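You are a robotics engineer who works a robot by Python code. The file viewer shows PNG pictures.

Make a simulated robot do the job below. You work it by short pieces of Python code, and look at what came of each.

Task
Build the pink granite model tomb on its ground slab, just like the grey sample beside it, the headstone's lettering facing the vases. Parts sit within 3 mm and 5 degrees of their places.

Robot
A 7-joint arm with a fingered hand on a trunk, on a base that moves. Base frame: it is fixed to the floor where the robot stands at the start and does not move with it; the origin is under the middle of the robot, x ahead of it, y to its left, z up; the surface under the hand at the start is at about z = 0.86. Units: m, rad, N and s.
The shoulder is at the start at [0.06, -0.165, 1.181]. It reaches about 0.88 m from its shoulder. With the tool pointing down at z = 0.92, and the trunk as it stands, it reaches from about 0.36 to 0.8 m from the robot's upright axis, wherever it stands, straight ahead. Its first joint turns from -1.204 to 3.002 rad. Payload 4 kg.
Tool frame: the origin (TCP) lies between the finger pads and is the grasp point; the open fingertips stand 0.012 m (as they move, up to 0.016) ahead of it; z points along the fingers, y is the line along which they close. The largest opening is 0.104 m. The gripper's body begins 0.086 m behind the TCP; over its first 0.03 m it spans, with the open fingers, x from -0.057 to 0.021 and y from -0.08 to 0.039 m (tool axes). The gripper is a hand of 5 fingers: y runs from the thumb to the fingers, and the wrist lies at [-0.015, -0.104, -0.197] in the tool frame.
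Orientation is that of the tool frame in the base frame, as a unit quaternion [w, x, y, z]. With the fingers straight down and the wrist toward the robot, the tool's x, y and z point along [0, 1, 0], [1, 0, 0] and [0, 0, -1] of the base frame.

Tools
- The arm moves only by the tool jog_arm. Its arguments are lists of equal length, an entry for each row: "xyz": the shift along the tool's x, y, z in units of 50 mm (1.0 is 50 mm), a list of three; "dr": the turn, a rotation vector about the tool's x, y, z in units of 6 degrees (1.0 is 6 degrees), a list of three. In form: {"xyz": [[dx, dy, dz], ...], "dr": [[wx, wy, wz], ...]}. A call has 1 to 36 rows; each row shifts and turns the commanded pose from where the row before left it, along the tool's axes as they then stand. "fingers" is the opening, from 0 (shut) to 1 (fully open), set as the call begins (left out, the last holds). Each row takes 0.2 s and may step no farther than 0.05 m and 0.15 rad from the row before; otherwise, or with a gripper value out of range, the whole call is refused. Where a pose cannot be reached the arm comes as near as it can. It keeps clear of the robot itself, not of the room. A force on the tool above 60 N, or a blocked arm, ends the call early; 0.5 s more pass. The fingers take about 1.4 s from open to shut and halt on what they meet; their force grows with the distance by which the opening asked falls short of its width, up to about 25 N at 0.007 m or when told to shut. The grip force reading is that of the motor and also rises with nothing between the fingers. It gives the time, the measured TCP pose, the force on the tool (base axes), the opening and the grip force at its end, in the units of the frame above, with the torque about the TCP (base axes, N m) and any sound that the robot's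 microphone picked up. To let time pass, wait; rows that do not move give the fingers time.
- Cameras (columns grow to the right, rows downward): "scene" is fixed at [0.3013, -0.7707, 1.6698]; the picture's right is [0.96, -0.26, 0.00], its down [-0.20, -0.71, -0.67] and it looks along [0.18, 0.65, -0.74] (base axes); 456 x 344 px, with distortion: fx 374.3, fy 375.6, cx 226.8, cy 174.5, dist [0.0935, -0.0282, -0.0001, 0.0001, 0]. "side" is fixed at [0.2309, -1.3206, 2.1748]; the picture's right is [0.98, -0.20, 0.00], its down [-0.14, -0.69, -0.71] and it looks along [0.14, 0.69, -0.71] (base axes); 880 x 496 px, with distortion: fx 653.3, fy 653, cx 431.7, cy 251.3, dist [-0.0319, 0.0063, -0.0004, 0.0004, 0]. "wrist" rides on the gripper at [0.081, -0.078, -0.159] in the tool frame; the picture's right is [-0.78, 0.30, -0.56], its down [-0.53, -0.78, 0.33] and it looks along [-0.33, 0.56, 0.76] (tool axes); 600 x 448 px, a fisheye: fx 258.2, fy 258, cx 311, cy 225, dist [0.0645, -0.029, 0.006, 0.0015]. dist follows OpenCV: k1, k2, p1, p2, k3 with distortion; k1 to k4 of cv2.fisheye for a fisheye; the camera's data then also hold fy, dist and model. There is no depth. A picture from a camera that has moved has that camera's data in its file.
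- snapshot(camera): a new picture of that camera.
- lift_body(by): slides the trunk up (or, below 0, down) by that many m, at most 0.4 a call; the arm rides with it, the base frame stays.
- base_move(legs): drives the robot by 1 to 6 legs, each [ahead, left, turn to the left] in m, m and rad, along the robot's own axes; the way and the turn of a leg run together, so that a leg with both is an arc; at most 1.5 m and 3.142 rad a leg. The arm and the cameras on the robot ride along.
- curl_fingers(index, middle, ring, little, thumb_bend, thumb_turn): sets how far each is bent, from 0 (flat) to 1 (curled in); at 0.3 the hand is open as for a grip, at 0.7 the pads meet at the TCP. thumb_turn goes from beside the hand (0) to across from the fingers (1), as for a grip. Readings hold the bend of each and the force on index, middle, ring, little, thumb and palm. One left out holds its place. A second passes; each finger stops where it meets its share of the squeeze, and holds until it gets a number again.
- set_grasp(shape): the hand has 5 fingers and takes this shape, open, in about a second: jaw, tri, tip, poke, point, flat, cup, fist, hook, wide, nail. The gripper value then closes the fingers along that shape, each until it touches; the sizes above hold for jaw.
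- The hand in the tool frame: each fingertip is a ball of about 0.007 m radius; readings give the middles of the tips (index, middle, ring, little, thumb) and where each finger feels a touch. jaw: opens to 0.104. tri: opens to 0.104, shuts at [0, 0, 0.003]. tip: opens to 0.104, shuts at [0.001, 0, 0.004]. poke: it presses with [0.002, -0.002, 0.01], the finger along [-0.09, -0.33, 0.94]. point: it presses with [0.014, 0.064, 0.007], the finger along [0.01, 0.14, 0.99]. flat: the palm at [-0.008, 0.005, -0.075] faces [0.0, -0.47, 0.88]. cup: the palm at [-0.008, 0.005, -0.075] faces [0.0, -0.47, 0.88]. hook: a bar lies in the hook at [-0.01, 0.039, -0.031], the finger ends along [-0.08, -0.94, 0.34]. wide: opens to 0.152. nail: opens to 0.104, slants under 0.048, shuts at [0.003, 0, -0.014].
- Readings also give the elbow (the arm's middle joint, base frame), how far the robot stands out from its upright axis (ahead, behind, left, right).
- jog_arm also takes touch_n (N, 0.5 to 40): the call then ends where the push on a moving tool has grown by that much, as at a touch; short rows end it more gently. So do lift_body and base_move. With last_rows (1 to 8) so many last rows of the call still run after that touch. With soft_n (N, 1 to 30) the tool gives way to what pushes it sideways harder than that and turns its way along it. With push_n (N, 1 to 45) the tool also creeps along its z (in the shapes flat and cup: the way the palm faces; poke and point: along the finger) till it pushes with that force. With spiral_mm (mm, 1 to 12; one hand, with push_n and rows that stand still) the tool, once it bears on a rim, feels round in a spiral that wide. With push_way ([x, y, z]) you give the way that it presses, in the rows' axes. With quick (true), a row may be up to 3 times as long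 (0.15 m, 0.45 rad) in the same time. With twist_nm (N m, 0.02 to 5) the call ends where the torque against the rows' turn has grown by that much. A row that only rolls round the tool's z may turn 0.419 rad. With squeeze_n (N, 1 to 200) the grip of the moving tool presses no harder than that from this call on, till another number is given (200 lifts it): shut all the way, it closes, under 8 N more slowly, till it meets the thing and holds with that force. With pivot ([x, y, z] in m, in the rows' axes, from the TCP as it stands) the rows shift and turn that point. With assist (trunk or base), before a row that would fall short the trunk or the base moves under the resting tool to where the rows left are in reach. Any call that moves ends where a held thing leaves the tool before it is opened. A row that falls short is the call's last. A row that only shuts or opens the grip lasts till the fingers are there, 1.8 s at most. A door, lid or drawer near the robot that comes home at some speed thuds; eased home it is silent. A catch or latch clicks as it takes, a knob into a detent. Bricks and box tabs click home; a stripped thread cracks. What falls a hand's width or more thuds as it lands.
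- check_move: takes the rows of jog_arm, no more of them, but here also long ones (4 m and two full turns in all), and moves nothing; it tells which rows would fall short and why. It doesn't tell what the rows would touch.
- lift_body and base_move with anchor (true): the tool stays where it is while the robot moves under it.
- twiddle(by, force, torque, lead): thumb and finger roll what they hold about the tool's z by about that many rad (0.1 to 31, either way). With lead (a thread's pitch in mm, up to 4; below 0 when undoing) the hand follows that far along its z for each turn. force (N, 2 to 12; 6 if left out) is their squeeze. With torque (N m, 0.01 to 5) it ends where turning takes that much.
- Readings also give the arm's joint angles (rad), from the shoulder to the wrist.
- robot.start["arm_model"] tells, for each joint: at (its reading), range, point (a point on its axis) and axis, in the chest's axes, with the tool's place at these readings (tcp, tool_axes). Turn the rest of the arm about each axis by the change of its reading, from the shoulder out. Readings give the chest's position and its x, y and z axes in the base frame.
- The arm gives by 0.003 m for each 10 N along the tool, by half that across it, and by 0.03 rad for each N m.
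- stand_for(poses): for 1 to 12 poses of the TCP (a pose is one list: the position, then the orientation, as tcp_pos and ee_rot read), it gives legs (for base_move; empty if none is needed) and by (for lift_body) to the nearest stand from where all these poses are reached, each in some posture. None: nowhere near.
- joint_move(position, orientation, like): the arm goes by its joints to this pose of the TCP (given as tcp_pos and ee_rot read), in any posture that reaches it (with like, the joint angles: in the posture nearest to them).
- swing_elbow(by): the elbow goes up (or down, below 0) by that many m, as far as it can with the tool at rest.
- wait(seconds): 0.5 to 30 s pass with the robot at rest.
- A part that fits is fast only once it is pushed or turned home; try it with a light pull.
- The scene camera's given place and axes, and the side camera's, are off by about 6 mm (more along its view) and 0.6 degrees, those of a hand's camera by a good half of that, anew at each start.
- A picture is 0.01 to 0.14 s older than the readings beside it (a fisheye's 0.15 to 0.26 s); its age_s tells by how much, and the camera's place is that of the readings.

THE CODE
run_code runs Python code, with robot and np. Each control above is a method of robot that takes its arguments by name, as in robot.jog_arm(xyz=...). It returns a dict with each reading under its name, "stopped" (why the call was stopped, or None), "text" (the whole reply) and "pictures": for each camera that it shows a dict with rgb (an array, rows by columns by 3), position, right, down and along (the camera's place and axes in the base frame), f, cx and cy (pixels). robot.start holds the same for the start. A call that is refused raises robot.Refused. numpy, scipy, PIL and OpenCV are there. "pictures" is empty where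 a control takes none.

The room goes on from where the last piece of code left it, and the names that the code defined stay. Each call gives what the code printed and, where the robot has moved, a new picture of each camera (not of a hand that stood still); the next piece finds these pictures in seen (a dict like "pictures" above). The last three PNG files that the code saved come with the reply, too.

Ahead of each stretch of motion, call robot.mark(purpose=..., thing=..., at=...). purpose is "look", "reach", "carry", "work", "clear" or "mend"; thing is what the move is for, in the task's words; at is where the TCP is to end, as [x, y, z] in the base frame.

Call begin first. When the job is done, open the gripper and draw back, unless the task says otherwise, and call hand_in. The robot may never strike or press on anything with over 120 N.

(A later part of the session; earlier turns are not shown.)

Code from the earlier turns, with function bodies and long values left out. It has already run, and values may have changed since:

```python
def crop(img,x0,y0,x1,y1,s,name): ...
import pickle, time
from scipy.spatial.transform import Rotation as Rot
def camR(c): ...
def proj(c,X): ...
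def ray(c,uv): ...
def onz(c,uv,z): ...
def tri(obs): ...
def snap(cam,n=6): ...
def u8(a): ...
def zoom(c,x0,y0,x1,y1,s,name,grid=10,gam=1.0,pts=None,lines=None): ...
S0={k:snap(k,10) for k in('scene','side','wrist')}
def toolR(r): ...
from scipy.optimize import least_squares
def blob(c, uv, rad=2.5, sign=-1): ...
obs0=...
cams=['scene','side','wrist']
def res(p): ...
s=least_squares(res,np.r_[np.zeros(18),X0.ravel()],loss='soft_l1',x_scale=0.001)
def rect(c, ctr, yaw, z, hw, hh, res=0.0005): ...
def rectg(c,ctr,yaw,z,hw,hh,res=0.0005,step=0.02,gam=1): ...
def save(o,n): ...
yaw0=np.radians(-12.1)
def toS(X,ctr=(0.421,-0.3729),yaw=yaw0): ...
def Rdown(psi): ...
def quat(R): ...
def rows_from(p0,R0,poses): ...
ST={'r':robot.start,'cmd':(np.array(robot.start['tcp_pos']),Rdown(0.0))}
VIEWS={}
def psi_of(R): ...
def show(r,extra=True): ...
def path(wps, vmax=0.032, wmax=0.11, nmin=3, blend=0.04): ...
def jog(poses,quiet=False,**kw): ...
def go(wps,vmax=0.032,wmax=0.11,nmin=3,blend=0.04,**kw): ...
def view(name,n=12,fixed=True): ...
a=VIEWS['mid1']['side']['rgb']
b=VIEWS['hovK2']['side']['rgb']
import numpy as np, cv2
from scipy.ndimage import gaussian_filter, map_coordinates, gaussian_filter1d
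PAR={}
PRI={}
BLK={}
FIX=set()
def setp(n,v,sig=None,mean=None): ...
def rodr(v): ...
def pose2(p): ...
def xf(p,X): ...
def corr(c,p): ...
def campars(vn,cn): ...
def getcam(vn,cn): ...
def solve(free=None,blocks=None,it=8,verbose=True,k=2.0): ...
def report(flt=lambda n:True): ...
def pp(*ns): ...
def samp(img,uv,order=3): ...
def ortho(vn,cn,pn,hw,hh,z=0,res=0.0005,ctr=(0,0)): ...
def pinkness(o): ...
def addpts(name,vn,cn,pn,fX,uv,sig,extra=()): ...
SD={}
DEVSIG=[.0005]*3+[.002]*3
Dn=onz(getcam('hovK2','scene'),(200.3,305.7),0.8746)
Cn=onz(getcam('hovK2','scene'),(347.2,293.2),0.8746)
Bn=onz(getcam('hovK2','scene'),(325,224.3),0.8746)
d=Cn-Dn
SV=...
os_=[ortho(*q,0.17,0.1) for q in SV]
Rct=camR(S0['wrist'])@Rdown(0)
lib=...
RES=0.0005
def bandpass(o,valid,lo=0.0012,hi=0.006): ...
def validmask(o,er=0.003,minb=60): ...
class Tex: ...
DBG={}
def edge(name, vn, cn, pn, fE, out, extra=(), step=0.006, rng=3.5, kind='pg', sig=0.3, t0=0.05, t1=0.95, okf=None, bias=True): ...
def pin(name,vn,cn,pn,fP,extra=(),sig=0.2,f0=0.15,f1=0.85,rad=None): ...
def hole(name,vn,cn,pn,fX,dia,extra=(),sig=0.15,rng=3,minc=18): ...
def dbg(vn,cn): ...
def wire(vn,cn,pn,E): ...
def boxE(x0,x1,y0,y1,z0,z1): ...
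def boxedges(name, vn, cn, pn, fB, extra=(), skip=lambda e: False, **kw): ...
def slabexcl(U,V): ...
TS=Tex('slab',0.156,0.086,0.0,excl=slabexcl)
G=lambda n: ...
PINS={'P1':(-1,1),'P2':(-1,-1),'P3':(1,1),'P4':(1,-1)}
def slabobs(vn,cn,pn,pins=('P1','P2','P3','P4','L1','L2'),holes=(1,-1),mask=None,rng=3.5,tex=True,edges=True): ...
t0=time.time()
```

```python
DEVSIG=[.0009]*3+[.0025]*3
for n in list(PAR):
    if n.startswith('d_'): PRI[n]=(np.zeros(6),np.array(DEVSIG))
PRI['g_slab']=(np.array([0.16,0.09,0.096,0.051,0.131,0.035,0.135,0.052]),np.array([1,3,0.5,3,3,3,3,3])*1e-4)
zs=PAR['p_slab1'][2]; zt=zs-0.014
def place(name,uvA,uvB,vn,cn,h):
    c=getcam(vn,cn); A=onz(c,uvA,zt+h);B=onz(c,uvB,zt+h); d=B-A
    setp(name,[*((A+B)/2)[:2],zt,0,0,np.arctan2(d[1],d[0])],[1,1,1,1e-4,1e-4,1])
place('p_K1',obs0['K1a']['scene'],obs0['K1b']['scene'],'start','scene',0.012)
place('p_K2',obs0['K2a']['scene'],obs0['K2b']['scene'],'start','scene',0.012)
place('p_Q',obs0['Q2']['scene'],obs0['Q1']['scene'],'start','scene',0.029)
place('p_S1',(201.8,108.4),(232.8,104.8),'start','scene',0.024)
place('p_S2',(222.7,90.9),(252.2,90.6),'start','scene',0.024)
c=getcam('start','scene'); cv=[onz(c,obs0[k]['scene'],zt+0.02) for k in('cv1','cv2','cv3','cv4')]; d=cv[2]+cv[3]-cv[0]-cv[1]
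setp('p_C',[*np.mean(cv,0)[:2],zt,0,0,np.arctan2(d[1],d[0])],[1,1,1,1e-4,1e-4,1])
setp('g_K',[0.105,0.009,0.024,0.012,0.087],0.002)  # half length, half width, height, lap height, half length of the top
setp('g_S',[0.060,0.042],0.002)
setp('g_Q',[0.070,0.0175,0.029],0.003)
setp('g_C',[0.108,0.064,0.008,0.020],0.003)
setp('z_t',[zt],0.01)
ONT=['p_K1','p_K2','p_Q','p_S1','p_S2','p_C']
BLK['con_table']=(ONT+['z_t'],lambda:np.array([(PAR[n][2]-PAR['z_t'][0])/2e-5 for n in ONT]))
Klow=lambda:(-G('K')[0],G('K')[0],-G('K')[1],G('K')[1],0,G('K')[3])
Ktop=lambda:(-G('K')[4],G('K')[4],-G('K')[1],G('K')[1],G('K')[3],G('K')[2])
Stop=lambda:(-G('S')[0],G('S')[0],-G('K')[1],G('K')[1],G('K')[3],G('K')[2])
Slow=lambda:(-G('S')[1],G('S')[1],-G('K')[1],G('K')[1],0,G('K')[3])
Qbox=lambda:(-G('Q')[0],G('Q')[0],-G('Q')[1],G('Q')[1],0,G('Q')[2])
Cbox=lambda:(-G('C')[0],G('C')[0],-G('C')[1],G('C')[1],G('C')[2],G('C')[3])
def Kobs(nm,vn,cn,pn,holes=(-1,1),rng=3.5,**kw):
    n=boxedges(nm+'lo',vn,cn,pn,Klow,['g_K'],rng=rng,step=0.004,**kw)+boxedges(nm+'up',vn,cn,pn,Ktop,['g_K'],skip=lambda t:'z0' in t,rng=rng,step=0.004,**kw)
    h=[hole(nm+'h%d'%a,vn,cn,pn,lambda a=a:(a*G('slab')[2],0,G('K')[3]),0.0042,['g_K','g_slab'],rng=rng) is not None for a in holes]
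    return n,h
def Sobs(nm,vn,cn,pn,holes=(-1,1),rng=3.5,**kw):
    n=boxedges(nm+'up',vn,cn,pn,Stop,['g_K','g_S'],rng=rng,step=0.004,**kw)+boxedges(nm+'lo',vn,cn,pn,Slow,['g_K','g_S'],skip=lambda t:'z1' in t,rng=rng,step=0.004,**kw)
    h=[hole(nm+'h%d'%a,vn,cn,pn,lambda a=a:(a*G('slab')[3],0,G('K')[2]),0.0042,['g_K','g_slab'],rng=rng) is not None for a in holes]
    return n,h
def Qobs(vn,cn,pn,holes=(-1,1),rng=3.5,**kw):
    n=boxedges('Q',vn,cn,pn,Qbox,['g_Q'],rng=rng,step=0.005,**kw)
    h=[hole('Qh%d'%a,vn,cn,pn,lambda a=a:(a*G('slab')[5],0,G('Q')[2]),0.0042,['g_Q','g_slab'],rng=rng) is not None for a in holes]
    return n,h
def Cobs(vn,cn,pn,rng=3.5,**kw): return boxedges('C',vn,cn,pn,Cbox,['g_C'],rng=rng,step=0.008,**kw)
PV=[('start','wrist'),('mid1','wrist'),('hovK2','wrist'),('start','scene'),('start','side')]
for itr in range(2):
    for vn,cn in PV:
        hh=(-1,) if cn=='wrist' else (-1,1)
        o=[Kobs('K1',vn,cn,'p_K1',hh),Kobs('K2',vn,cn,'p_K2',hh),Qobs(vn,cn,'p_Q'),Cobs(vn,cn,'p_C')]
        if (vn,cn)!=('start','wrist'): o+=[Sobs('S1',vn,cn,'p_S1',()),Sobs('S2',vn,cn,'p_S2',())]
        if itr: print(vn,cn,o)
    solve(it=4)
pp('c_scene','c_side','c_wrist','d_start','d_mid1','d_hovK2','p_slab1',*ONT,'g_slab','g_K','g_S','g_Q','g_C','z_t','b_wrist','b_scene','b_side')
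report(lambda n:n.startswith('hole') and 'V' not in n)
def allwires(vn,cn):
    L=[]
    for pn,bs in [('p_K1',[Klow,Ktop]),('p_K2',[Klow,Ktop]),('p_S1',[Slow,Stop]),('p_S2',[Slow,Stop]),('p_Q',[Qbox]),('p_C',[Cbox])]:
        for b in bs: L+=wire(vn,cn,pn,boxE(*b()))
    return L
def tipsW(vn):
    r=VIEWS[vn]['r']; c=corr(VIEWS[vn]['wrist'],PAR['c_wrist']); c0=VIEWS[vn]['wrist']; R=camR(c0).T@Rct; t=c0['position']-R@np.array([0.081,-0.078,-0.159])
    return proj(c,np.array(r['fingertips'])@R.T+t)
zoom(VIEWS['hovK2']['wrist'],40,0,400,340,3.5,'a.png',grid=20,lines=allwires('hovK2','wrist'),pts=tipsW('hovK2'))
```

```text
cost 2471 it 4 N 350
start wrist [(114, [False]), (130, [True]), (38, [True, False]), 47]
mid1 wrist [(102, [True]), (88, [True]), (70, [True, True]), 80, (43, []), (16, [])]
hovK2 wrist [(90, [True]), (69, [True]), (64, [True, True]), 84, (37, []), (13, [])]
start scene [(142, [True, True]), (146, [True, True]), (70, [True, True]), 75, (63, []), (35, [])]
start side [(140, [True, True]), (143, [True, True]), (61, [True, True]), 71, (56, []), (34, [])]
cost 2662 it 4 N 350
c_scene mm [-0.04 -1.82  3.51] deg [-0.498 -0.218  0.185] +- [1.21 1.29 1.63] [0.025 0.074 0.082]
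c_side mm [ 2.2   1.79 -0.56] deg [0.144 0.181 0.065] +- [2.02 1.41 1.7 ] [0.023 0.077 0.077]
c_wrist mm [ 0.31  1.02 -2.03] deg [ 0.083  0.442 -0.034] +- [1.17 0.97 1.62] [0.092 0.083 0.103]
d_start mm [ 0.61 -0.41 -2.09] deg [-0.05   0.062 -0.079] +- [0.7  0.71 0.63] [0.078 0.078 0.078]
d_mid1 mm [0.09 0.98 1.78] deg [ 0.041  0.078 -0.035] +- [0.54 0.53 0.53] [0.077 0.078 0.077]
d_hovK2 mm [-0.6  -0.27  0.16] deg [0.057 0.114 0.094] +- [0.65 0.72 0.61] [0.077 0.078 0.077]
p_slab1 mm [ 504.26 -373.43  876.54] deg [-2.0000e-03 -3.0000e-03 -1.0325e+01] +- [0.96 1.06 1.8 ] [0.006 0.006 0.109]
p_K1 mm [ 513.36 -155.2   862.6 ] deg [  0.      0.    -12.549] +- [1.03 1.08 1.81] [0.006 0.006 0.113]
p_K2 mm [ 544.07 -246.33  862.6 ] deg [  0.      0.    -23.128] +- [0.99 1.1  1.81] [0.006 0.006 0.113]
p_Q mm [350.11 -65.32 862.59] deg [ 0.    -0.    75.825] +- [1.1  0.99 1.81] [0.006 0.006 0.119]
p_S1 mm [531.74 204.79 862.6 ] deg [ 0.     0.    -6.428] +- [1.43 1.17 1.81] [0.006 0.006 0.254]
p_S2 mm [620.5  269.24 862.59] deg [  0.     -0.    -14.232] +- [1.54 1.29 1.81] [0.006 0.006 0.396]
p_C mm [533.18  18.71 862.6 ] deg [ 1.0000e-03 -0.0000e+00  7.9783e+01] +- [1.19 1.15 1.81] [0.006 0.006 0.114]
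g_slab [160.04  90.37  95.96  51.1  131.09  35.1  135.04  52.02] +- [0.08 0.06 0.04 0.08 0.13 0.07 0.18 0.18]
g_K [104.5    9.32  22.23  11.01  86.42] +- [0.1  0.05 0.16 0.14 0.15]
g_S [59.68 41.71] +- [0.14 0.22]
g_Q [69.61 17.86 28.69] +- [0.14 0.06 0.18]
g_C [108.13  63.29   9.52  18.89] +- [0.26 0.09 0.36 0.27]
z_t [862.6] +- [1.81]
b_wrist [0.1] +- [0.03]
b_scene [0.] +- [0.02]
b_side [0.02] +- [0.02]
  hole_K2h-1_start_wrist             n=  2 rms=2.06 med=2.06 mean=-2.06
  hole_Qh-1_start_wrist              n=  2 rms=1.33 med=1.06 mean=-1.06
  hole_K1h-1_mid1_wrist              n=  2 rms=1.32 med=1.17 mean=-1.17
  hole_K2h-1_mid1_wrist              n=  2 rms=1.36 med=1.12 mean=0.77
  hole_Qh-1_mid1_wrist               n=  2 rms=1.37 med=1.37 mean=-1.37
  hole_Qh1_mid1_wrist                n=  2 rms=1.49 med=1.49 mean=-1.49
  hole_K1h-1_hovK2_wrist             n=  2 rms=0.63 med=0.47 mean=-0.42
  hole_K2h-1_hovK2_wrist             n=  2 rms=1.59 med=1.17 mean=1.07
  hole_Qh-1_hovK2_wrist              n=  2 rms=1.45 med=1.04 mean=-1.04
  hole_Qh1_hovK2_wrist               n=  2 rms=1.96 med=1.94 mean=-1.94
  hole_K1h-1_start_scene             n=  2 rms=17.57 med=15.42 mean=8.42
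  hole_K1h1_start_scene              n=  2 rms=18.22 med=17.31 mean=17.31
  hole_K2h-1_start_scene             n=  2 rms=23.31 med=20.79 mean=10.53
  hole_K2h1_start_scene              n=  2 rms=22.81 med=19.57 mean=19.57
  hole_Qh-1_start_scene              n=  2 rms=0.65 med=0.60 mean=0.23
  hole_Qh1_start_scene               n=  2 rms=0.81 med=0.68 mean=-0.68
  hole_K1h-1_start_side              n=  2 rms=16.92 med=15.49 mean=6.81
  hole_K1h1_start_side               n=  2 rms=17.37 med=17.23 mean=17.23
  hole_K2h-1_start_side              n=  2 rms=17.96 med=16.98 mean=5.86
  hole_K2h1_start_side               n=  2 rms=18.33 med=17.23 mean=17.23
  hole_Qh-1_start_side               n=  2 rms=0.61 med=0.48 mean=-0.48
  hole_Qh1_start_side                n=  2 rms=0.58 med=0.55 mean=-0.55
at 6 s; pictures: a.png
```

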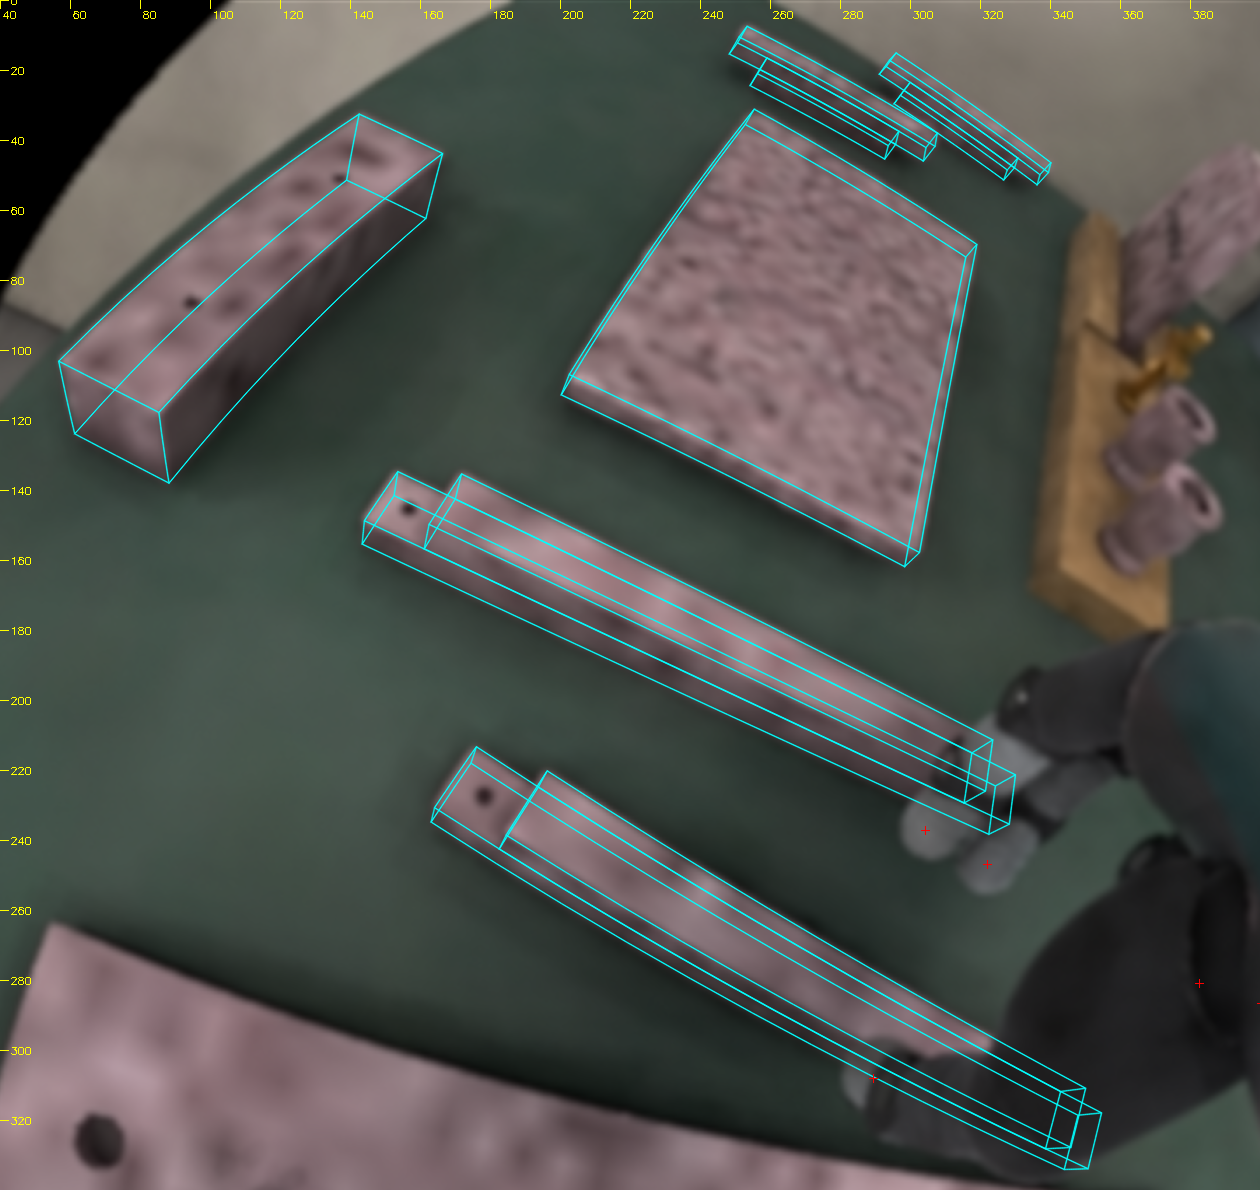

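```python
for k in [k for k in BLK if k.startswith('hole_K') and k.endswith(('scene','side'))]: BLK.pop(k)
for cn in('scene','side'):
    for nm in('K1','K2'):
        for a in(-1,1): hole(nm+'h%d'%a,'start',cn,'p_'+nm,lambda a=a:(a*G('slab')[2],0,G('K')[3]),0.0042,['g_K','g_slab'],rng=1)
solve(it=3)
report(lambda n:n.startswith('hole_K'))
CT=np.array([0.081,-0.078,-0.159])
def tcp_vis(vn):
    c=getcam(vn,'wrist'); m=PAR['c_wrist']; Rm=rodr(m[3:]).T@Rct; pm=CT+m[:3]@Rct
    R=camR(c).T@Rm; return c['position']-R@pm,R
def cmd_for(vn,p,R):
    # command that brings the tool (as seen in view vn) to the pose p,R
    pa,Ra=tcp_vis(vn); pc,Rc=VIEWS[vn]['cmd']; return pc+np.array(p)-pa, R@Ra.T@Rc
pa,Ra=tcp_vis('hovK2'); print(pa,psi_of(Ra),Ra[:,2]); pp('p_K2','z_t','g_K')
k=PAR['p_K2']; tgt=[k[0],k[1],k[2]+0.017]
p,R=cmd_for('hovK2',tgt,Rdown(k[5]+np.pi/2)); print(p,psi_of(R))
robot.mark(purpose='reach',thing='long kerb',at=[float(a) for a in tgt])
r=go([(p,R)],vmax=0.014,fingers=0.33)
def hold(n=2,**kw): return jog([ST['cmd']]*n,**kw)
r=hold(1,fingers=0.0,squeeze_n=20)
v=view('grK2'); zoom(v['wrist'],140,160,400,360,4.5,'a.png',grid=20)
```

```text
cost 2601 it 3 N 350
  hole_K2h-1_start_wrist             n=  2 rms=1.93 med=1.93 mean=-1.93
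  hole_K1h-1_mid1_wrist              n=  2 rms=1.23 med=1.16 mean=-1.16
  hole_K2h-1_mid1_wrist              n=  2 rms=1.35 med=1.02 mean=0.88
  hole_K1h-1_hovK2_wrist             n=  2 rms=0.42 med=0.32 mean=-0.32
  hole_K2h-1_hovK2_wrist             n=  2 rms=1.72 med=1.35 mean=1.35
  hole_K1h-1_start_scene             n=  2 rms=0.32 med=0.27 mean=-0.27
  hole_K1h1_start_scene              n=  2 rms=2.21 med=1.84 mean=-1.22
  hole_K2h-1_start_scene             n=  2 rms=1.13 med=0.92 mean=-0.66
  hole_K2h1_start_scene              n=  2 rms=0.95 med=0.88 mean=-0.88
  hole_K1h-1_start_side              n=  2 rms=0.33 med=0.33 mean=0.06
  hole_K1h1_start_side               n=  2 rms=0.87 med=0.67 mean=-0.67
  hole_K2h-1_start_side              n=  2 rms=1.03 med=0.80 mean=-0.80
  hole_K2h1_start_side               n=  2 rms=0.30 med=0.24 mean=-0.18
[ 0.54600756 -0.2445804   0.92532362] 66.86363969129143 [ 0.00343438  0.00307661 -0.99998937]
p_K2 mm [ 544.07 -246.34  862.67] deg [  0.      0.    -23.132] +- [0.99 1.1  1.81] [0.006 0.006 0.113]
z_t [862.66] +- [1.81]
g_K [104.51   9.34  22.19  10.89  86.42] +- [0.1  0.05 0.16 0.13 0.15]
[ 0.54400595 -0.24925068  0.87934158] 66.86306867540281
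t 7.5 stopped None tcp [0.5444, -0.248, 0.8796] psi 66.93 zaxis [-0.0071 -0.0047 -1.    ] | err mm [0.4 1.3 0.3] deg [-0.09  0.21  0.07]
  F [-0.9, 0.4, -0.2] T [-0.02, -0.01, -0.02] w 0.0335 gf 0.0 ff [0.0, 0.0, 0.0, 0.1, 0.0, 0.0]
   fingertips: [[0.0091, 0.0243, 0.0039], [-0.0088, 0.0238, 0.0044], [-0.0241, -0.0076, -0.055], [-0.0372, -0.0082, -0.0622], [0.0, -0.0249, 0.0025]]
   joint angles: [1.082, 1.089, -1.194, 1.545, 1.836, -1.061, -0.89]
   elbow: [0.2153, -0.4582, 1.107]
   joints allow a turn about the tool's z of: [3.491, -2.269]
   chest position: [0.0034, -0.004, 1.1806]
t 8.8 stopped None tcp [0.5442, -0.2482, 0.88] psi 66.93 zaxis [-0.0071 -0.0047 -1.    ] | err mm [0.2 1.1 0.7] deg [-0.09  0.21  0.07]
  F [0.3, -0.9, 1.4] T [0.0, 0.0, 0.0] w 0.013 gf 19.7 ff [5.1, 3.9, 0.0, 0.1, 9.2, 0.1]
   mean force: [0.11, 0.25, 0.21]
   fingertips: [[0.0083, 0.013, 0.0043], [-0.0078, 0.0131, 0.0036], [-0.0246, -0.007, -0.057], [-0.0367, -0.0089, -0.0625], [-0.0004, -0.0148, 0.0034]]
   touch: [[0.0077, 0.0083, 0.0048], [-0.0078, 0.0074, 0.0041], -, -, [0.0001, -0.0097, 0.0025]]
   joint angles: [1.082, 1.091, -1.194, 1.545, 1.836, -1.063, -0.89]
   elbow: [0.2153, -0.4582, 1.107]
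   joints allow a turn about the tool's z of: [3.491, -2.269]
   chest position: [0.0033, -0.004, 1.1806]
grK2 cam in tool [ 0.0806 -0.0778 -0.1601]
at 9 s; pictures: scene, wrist, side, a.png
```

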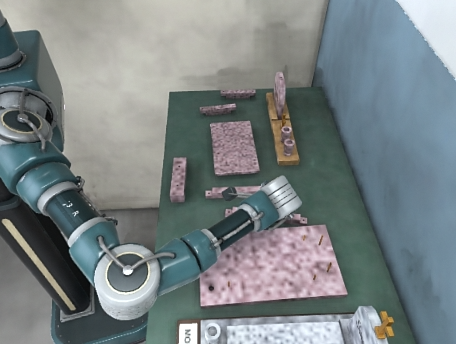

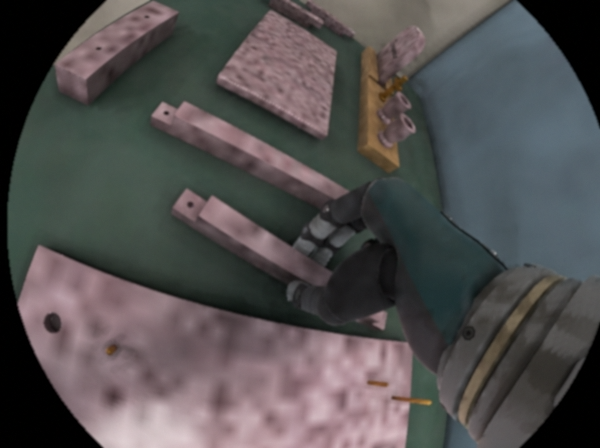

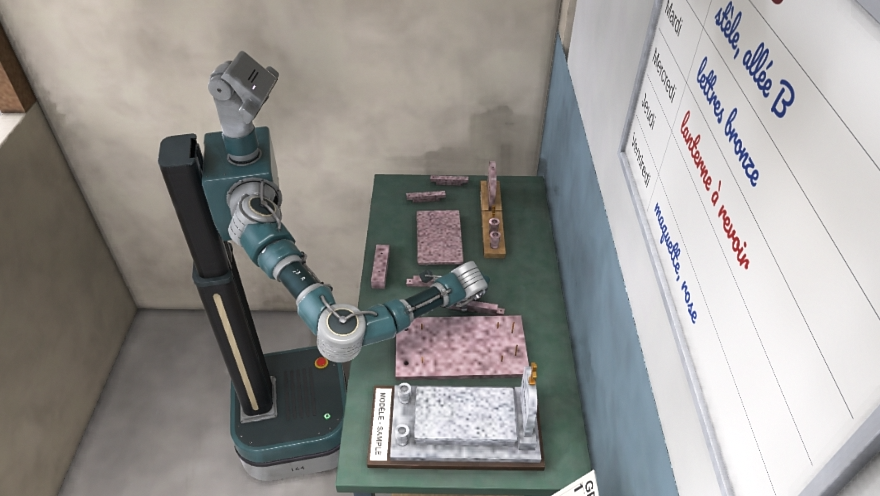

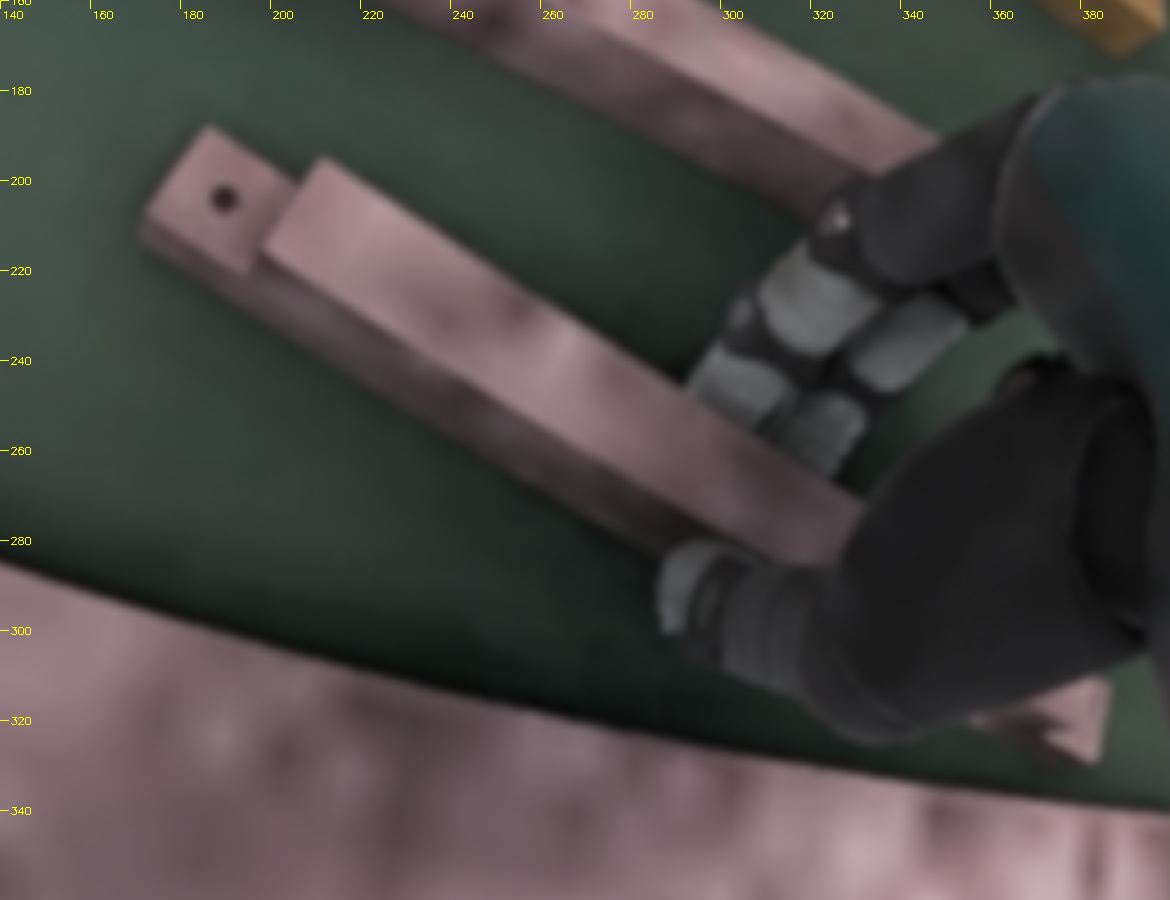

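```python
def statics(vn,which,cn='wrist',rng=3.5):
    o=[]
    if 'K1' in which: o.append(Kobs('K1',vn,cn,'p_K1',(-1,),rng=rng))
    if 'Q' in which: o.append(Qobs(vn,cn,'p_Q',rng=rng))
    if 'C' in which: o.append(Cobs(vn,cn,'p_C',rng=rng))
    if 'S1' in which: o.append(Sobs('S1',vn,cn,'p_S1',(),rng=rng))
    if 'S2' in which: o.append(Sobs('S2',vn,cn,'p_S2',(),rng=rng))
    return o
inview=lambda vn:(lambda n:('_'+vn+'_') in n)
vn='grK2'; setp('p_K2_'+vn,PAR['p_K2'],[.003,.003,.0001,1e-3,1e-3,.05])
for itr in range(2):
    print(slabobs(vn,'wrist','p_slab1'),statics(vn,['K1','Q','C']),Kobs('K2',vn,'wrist','p_K2_'+vn,(-1,)))
    solve(free=['d_'+vn,'p_K2_'+vn],blocks=inview(vn))
BLK['con_K2gr']=(['p_K2_grK2','z_t'],lambda:np.array([(PAR['p_K2_grK2'][2]-PAR['z_t'][0])/1e-4])); PRI['p_K2_grK2'][1][2]=0.003
solve(it=3)
pp('c_wrist','d_start','d_mid1','d_hovK2','d_grK2','p_K2','p_K2_grK2','p_slab1','g_K','z_t')
report(inview(vn))
def inhand(vn,pn):
    pa,Ra=tcp_vis(vn); t,R=pose2(PAR[pn]); return (t-pa)@Ra,Ra.T@R
def R2p(t,R):
    yaw=np.arctan2(R[1,0],R[0,0]); v=Rot.from_matrix(rodr([0,0,-yaw])@R).as_rotvec(); return np.r_[t,v[0],v[1],yaw]
th,Rh=inhand(vn,'p_K2_grK2'); print(th,Rh.round(4))
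zoom(VIEWS[vn]['wrist'],140,160,420,360,4.5,'a.png',grid=20,pts=dbg(vn,'wrist'),lines=wire(vn,'wrist','p_K2_grK2',boxE(*Klow())+boxE(*Ktop())))
```

```text
(57, 38, 3) [(89, [True]), (29, [True, True]), 75] (52, [True])
cost 262 it 8 N 12
(57, 39, 3) [(88, [True]), (27, [True, True]), 77] (56, [True])
cost 264 it 7 N 12
cost 2787 it 3 N 362
c_wrist mm [ 0.25  0.85 -1.9 ] deg [ 0.115  0.503 -0.003] +- [1.02 0.87 1.39] [0.085 0.075 0.096]
d_start mm [ 0.62 -0.47 -2.14] deg [-0.098  0.02  -0.108] +- [0.67 0.69 0.59] [0.07  0.07  0.069]
d_mid1 mm [0.28 1.07 1.8 ] deg [-0.008  0.023 -0.062] +- [0.47 0.47 0.46] [0.068 0.07  0.068]
d_hovK2 mm [-0.41 -0.03  0.13] deg [0.006 0.063 0.067] +- [0.52 0.55 0.5 ] [0.068 0.069 0.068]
d_grK2 mm [-0.41 -0.31  0.07] deg [0.166 0.182 0.101] +- [0.52 0.55 0.5 ] [0.069 0.07  0.068]
p_K2 mm [ 544.34 -246.42  862.26] deg [  0.      0.    -23.151] +- [0.84 0.95 1.54] [0.006 0.006 0.109]
p_K2_grK2 mm [ 543.96 -246.46  862.25] deg [-2.0000e-03 -6.0000e-03 -2.3229e+01] +- [0.84 0.96 1.54] [0.057 0.055 0.119]
p_slab1 mm [ 504.42 -373.54  876.58] deg [-2.0000e-03 -3.0000e-03 -1.0336e+01] +- [0.83 0.92 1.53] [0.006 0.006 0.105]
g_K [104.69   9.27  22.66  11.04  86.54] +- [0.08 0.04 0.12 0.11 0.12]
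z_t [862.26] +- [1.54]
  tex_slab_grK2_wrist                n=114 rms=1.70 med=0.61 mean=0.13
  edge_slaby1z1_grK2_wrist           n= 29 rms=0.43 med=0.28 mean=0.20
  edge_slabx0z1_grK2_wrist           n=  2 rms=0.13 med=0.12 mean=0.12
  edge_slabx1z1_grK2_wrist           n=  8 rms=0.65 med=0.50 mean=0.59
  edge_K1loy0z0_grK2_wrist           n= 40 rms=0.61 med=0.44 mean=-0.06
  edge_K1loy1z1_grK2_wrist           n=  3 rms=0.27 med=0.23 mean=0.14
  edge_K1lox0z1_grK2_wrist           n=  2 rms=1.57 med=1.57 mean=-1.57
  edge_K1lox0y0_grK2_wrist           n=  2 rms=0.20 med=0.20 mean=0.04
  edge_K1upy1z1_grK2_wrist           n= 40 rms=0.42 med=0.24 mean=-0.11
  edge_K1upx0z1_grK2_wrist           n=  1 rms=0.85 med=0.85 mean=-0.85
  edge_Qy0z0_grK2_wrist              n= 19 rms=0.88 med=0.84 mean=-0.64
  edge_Qx0z0_grK2_wrist              n=  5 rms=0.28 med=0.27 mean=-0.07
  edge_Qx1z1_grK2_wrist              n=  2 rms=1.24 med=1.24 mean=-1.24
  edge_Qx1y0_grK2_wrist              n=  1 rms=7.33 med=7.33 mean=7.33
  edge_Cy0z1_grK2_wrist              n= 26 rms=0.33 med=0.17 mean=0.12
  edge_Cy1z1_grK2_wrist              n= 26 rms=0.83 med=0.71 mean=-0.49
  edge_Cx0z0_grK2_wrist              n= 14 rms=0.59 med=0.35 mean=-0.28
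  edge_Cx1z1_grK2_wrist              n=  7 rms=0.79 med=0.62 mean=-0.56
  edge_Cx0y0_grK2_wrist              n=  2 rms=0.55 med=0.52 mean=0.52
  edge_Cx0y1_grK2_wrist              n=  2 rms=1.07 med=0.92 mean=0.92
  edge_K2loy0z0_grK2_wrist           n= 26 rms=0.65 med=0.33 mean=0.00
  edge_K2loy1z1_grK2_wrist           n=  4 rms=1.15 med=1.13 mean=1.15
  edge_K2lox0z1_grK2_wrist           n=  2 rms=0.82 med=0.79 mean=-0.79
  edge_K2lox1z1_grK2_wrist           n=  2 rms=0.14 med=0.10 mean=-0.10
  edge_K2lox0y0_grK2_wrist           n=  2 rms=0.24 med=0.21 mean=0.21
  edge_K2lox1y0_grK2_wrist           n=  1 rms=4.70 med=4.70 mean=4.70
  edge_K2upy1z1_grK2_wrist           n= 18 rms=0.35 med=0.23 mean=-0.14
  edge_K2upx0z1_grK2_wrist           n=  1 rms=0.04 med=0.04 mean=-0.04
  pin_P1_grK2_wrist                  n=  2 rms=0.64 med=0.55 mean=-0.55
  pin_P3_grK2_wrist                  n=  4 rms=0.24 med=0.14 mean=-0.11
  pin_L1_grK2_wrist                  n=  4 rms=0.29 med=0.26 mean=0.16
  hole_V1_grK2_wrist                 n=  2 rms=0.13 med=0.11 mean=-0.07
  hole_K1h-1_grK2_wrist              n=  2 rms=0.59 med=0.47 mean=-0.47
  hole_Qh-1_grK2_wrist               n=  2 rms=1.13 med=1.02 mean=-1.02
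  hole_Qh1_grK2_wrist                n=  2 rms=0.96 med=0.69 mean=-0.69
  hole_K2h-1_grK2_wrist              n=  2 rms=1.31 med=0.94 mean=-0.94
[0.00053352 0.00075623 0.01878164] [[-1.     -0.0029  0.0061]
 [-0.0029  1.     -0.004 ]
 [-0.0061 -0.004  -1.    ]]
at 9 s; pictures: a.png
```

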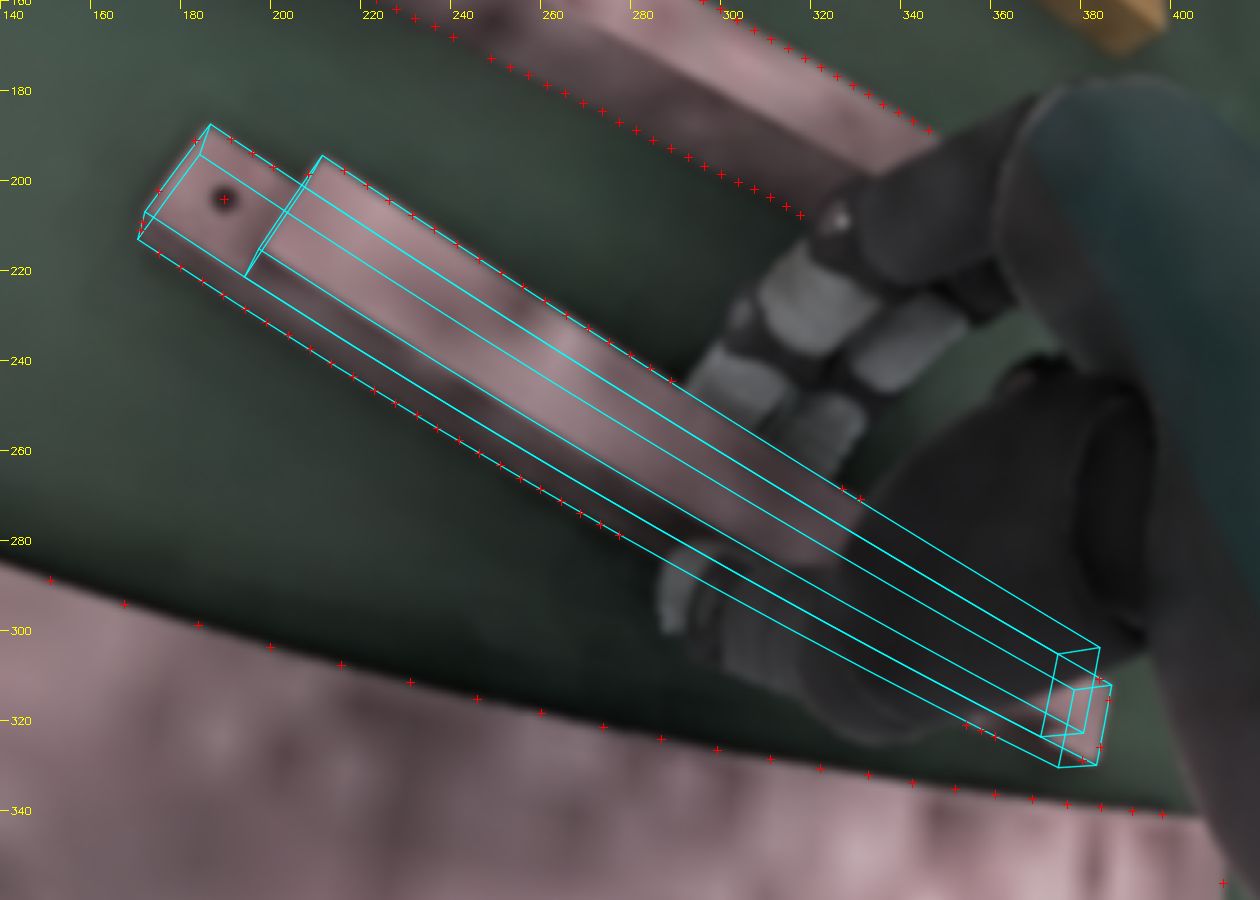

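```python
def slabpose(u,v,z,dyaw=0,pn='p_slab1'):
    p=PAR[pn]; return xf(p,[u,v,z]),rodr([0,0,p[5]+dyaw])
def tool_for(tb,Rb,th,Rh):
    R=Rb@Rh.T; return tb-R@th,R
tb,Rb=slabpose(0,-0.051,0); pf,Rf=tool_for(tb,Rb,th,Rh)
robot.mark(purpose='carry',thing='long kerb',at=[float(a) for a in pf])
p,R=ST['cmd']
r=go([(p+[0,0,0.055],R)],vmax=0.02)
v=view('upK2')
vn='upK2'
def predict(vn,name,th,Rh,sig):
    pa,Ra=tcp_vis(vn); setp(name,R2p(pa+Ra@th,Ra@Rh),sig)
for itr in range(2):
    print(slabobs(vn,'wrist','p_slab1'),statics(vn,['K1','Q','C'])); solve(free=['d_'+vn],blocks=inview(vn))
predict(vn,'p_K2_'+vn,th,Rh,[.0005,.001,.0005,.01,.01,.02])
for itr in range(2):
    print(Kobs('K2',vn,'wrist','p_K2_'+vn,(-1,))); solve(free=['p_K2_'+vn],blocks=inview(vn))
pp('d_'+vn,'p_K2_'+vn); print(inhand(vn,'p_K2_'+vn)[0]*1000,inhand(vn,'p_K2_'+vn)[1].round(4))
report(lambda n:inview(vn)(n) and 'K2' in n.split('_')[1])
zoom(VIEWS[vn]['wrist'],140,160,420,360,4.5,'a.png',grid=20,pts=dbg(vn,'wrist'),lines=wire(vn,'wrist','p_K2_'+vn,boxE(*Klow())+boxE(*Ktop())))
```

```text
t 10.2 stopped None tcp [0.5445, -0.2476, 0.9362] psi 66.93 zaxis [-0.0071 -0.0047 -1.    ] | err mm [0.5 1.7 1.9] deg [-0.09  0.21  0.07]
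  F [-0.2, -0.2, -2.6] T [-0.01, -0.03, -0.04] w 0.0114 gf 20.5 ff [10.9, 8.8, 0.1, 0.0, 19.7, 0.0]
   fingertips: [[0.009, 0.013, 0.0044], [-0.0085, 0.0133, 0.0038], [-0.0248, -0.0062, -0.0644], [-0.0372, -0.0063, -0.0705], [0.0003, -0.0146, 0.0033]]
   touch: [[0.0088, 0.0095, 0.0042], [-0.0088, 0.0086, 0.0032], -, -, [-0.0001, -0.0086, 0.0027]]
   joint angles: [1.162, 1.107, -1.147, 1.583, 1.843, -1.166, -0.815]
   elbow: [0.2157, -0.4594, 1.1218]
   joints allow a turn about the tool's z of: [3.491, -2.269]
   chest position: [0.0036, -0.0041, 1.1806]
upK2 cam in tool [ 0.0817 -0.0779 -0.16  ]
(71, 46, 3) [(92, [True]), (60, [True, True]), 82]
cost 255 it 7 N 6
(72, 46, 3) [(93, [True]), (64, [True, True]), 81]
cost 239 it 4 N 6
(61, [True])
cost 19 it 5 N 6
(61, [True])
cost 19 it 4 N 6
d_upK2 mm [-1.61  1.88  3.54] deg [0.086 0.096 0.025] +- [0.08 0.06 0.04] [0.013 0.019 0.008]
p_K2_upK2 mm [ 544.81 -246.94  914.93] deg [ -1.147  -0.378 -22.353] +- [0.07 0.12 0.29] [0.363 0.202 0.094]
[ 0.15412039  0.20537808 18.28324639] [[-0.9999  0.0124  0.0113]
 [ 0.0126  0.9998  0.0159]
 [-0.0111  0.016  -0.9998]]
  edge_K2loy0z0_upK2_wrist           n= 32 rms=0.44 med=0.23 mean=-0.14
  edge_K2loy1z1_upK2_wrist           n=  3 rms=0.89 med=0.89 mean=0.87
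  edge_K2lox0z1_upK2_wrist           n=  2 rms=0.62 med=0.61 mean=-0.61
  edge_K2lox1z1_upK2_wrist           n=  2 rms=0.59 med=0.54 mean=-0.54
  edge_K2lox0y0_upK2_wrist           n=  2 rms=0.16 med=0.14 mean=-0.14
  edge_K2lox1y0_upK2_wrist           n=  2 rms=1.05 med=1.03 mean=1.03
  edge_K2upy1z1_upK2_wrist           n= 17 rms=0.32 med=0.26 mean=-0.25
  edge_K2upx0z1_upK2_wrist           n=  1 rms=0.69 med=0.69 mean=-0.69
  hole_K2h-1_upK2_wrist              n=  2 rms=0.92 med=0.91 mean=-0.91
at 10 s; pictures: scene, wrist, side, a.png
```

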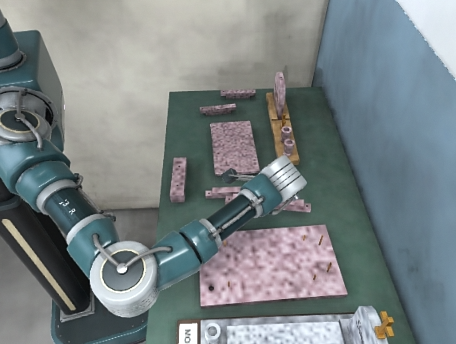

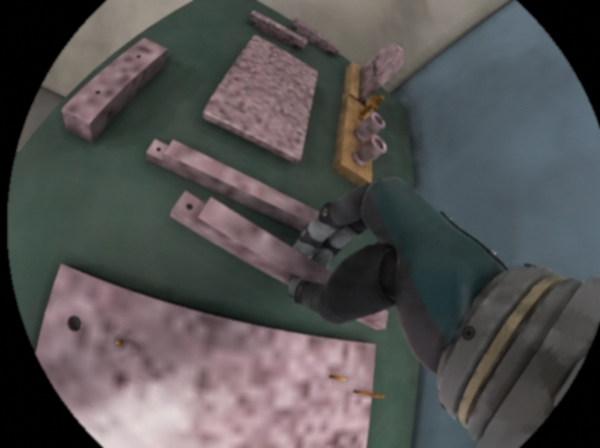

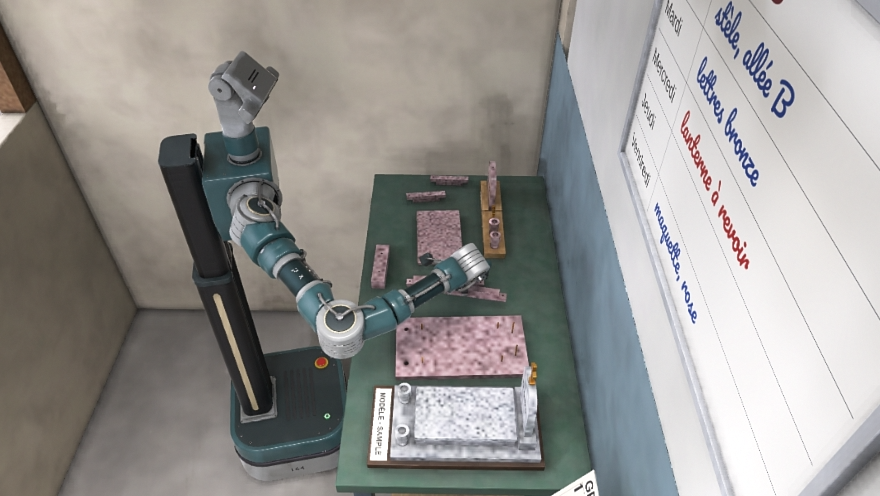

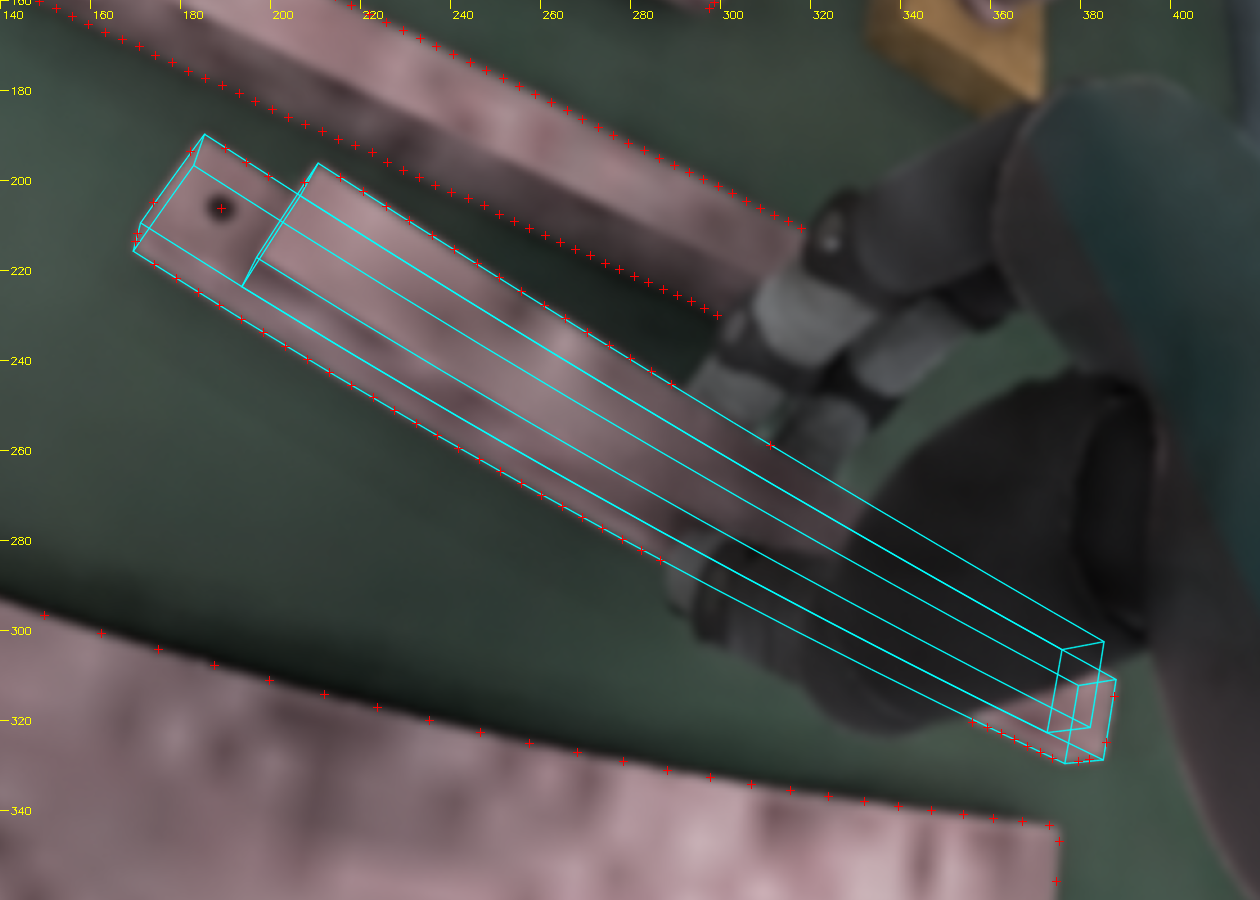

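```python
DEVSIG=[.0015]*3+[.0025]*3
for n in list(PAR):
    if n.startswith('d_'): PRI[n]=(np.zeros(6),np.array(DEVSIG))
vn='upK2'; pn='p_K2_upK2'
PRI[pn]=(PAR[pn].copy(),np.array([.003,.003,.003,.01,.02,.05])); PRI[pn][0][3]=0
def holefix(nm,vn,cn,pn,a,L='K',rng=1):
    return hole(nm+'h%d'%a,vn,cn,pn,lambda a=a:(a*G('slab')[2],0,G('K')[3]),0.0042,['g_K','g_slab'],rng=rng)
for cn in('scene','side'):
    print(Kobs('K2',vn,cn,pn,(),rng=1.5),holefix('K2',vn,cn,pn,1) is not None)
solve(it=4)
pp('c_wrist','d_start','d_mid1','d_hovK2','d_grK2','d_upK2',pn,'p_slab1','g_K','z_t','b_wrist')
th,Rh=inhand(vn,pn); print(th*1000,Rh.round(4))
report(lambda n:inview(vn)(n) and 'K2' in n.split('_')[1])
a=zoom(VIEWS[vn]['scene'],215,180,325,225,10,None,pts=dbg(vn,'scene'),lines=wire(vn,'scene',pn,boxE(*Klow())+boxE(*Ktop())))
b=zoom(VIEWS[vn]['side'],410,265,520,310,10,None,pts=dbg(vn,'side'),lines=wire(vn,'side',pn,boxE(*Klow())+boxE(*Ktop())))
save(np.vstack([a,b]),'a.png')
zoom(VIEWS['grK2']['wrist'],350,365,450,420,10,'b.png',lines=sum([wire('grK2','wrist','p_slab1',[((u,v,0),(u,v,h))]) for u,v,h in[(0.096,0.051,0.022),(0.131,0.035,0.042)]],[]))
```

```text
(28, []) True
(52, []) True
cost 3051 it 4 N 374
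c_wrist mm [-0.39  1.03 -0.96] deg [ 0.132  0.519 -0.001] +- [1.07 0.99 1.41] [0.082 0.07  0.095]
d_start mm [ 0.83 -0.53 -3.07] deg [-0.119  0.006 -0.114] +- [0.95 0.95 0.84] [0.064 0.065 0.063]
d_mid1 mm [0.51 0.84 1.04] deg [-0.024 -0.002 -0.062] +- [0.69 0.7  0.68] [0.062 0.064 0.062]
d_hovK2 mm [-0.16 -0.35 -0.51] deg [-0.005  0.049  0.062] +- [0.7  0.72 0.7 ] [0.062 0.063 0.062]
d_grK2 mm [-0.15 -0.64 -0.55] deg [0.154 0.165 0.097] +- [0.7  0.72 0.7 ] [0.062 0.064 0.062]
d_upK2 mm [-1.35  1.53  2.9 ] deg [0.069 0.081 0.017] +- [0.7  0.72 0.7 ] [0.062 0.064 0.062]
p_K2_upK2 mm [ 544.49 -247.63  917.53] deg [  0.07   -1.078 -22.467] +- [1.03 1.08 1.41] [0.365 0.227 0.155]
p_slab1 mm [ 504.26 -373.27  876.13] deg [-2.000e-03 -3.000e-03 -1.033e+01] +- [1.   1.05 1.39] [0.006 0.005 0.107]
g_K [104.69   9.23  22.75  11.05  86.58] +- [0.07 0.04 0.12 0.1  0.1 ]
z_t [861.82] +- [1.39]
b_wrist [0.06] +- [0.02]
[-0.0321134  -0.49420014 16.39854043] [[-0.9997  0.0105  0.0233]
 [ 0.0104  0.9999 -0.0059]
 [-0.0233 -0.0057 -0.9997]]
  edge_K2loy0z0_upK2_wrist           n= 32 rms=0.91 med=0.54 mean=-0.38
  edge_K2loy1z1_upK2_wrist           n=  3 rms=0.97 med=0.90 mean=0.95
  edge_K2lox0z1_upK2_wrist           n=  2 rms=0.15 med=0.12 mean=-0.12
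  edge_K2lox1z1_upK2_wrist           n=  2 rms=10.68 med=10.68 mean=10.68
  edge_K2lox0y0_upK2_wrist           n=  2 rms=0.34 med=0.33 mean=0.33
  edge_K2lox1y0_upK2_wrist           n=  2 rms=5.40 med=5.39 mean=5.39
  edge_K2upy1z1_upK2_wrist           n= 17 rms=0.46 med=0.21 mean=0.22
  edge_K2upx0z1_upK2_wrist           n=  1 rms=0.12 med=0.12 mean=-0.12
  hole_K2h-1_upK2_wrist              n=  2 rms=1.36 med=1.06 mean=-0.85
  edge_K2loy0z0_upK2_scene           n= 16 rms=1.04 med=0.22 mean=0.38
  edge_K2loy1z1_upK2_scene           n=  3 rms=0.50 med=0.49 mean=-0.50
  edge_K2lox0z1_upK2_scene           n=  1 rms=1.27 med=1.27 mean=-1.27
  edge_K2lox1z1_upK2_scene           n=  2 rms=0.46 med=0.42 mean=-0.42
  edge_K2lox0y0_upK2_scene           n=  1 rms=1.04 med=1.04 mean=-1.04
  edge_K2lox1y0_upK2_scene           n=  2 rms=0.48 med=0.43 mean=0.43
  edge_K2upy1z1_upK2_scene           n=  2 rms=1.28 med=1.26 mean=-1.26
  edge_K2upx1z1_upK2_scene           n=  1 rms=0.28 med=0.28 mean=-0.28
  hole_K2h1_upK2_scene               n=  2 rms=2.02 med=1.90 mean=1.90
  edge_K2loy0z0_upK2_side            n= 35 rms=0.38 med=0.28 mean=0.25
  edge_K2loy1z1_upK2_side            n=  3 rms=0.44 med=0.32 mean=-0.42
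  edge_K2lox1z0_upK2_side            n=  2 rms=0.51 med=0.50 mean=-0.50
  edge_K2lox1y1_upK2_side            n=  2 rms=0.52 med=0.52 mean=-0.52
  edge_K2upy1z1_upK2_side            n=  9 rms=1.00 med=0.97 mean=-0.94
  edge_K2upx1y1_upK2_side            n=  1 rms=0.00 med=0.00 mean=-0.00
  hole_K2h1_upK2_side                n=  2 rms=1.83 med=1.44 mean=1.13
at 10 s; pictures: a.png, b.png
```

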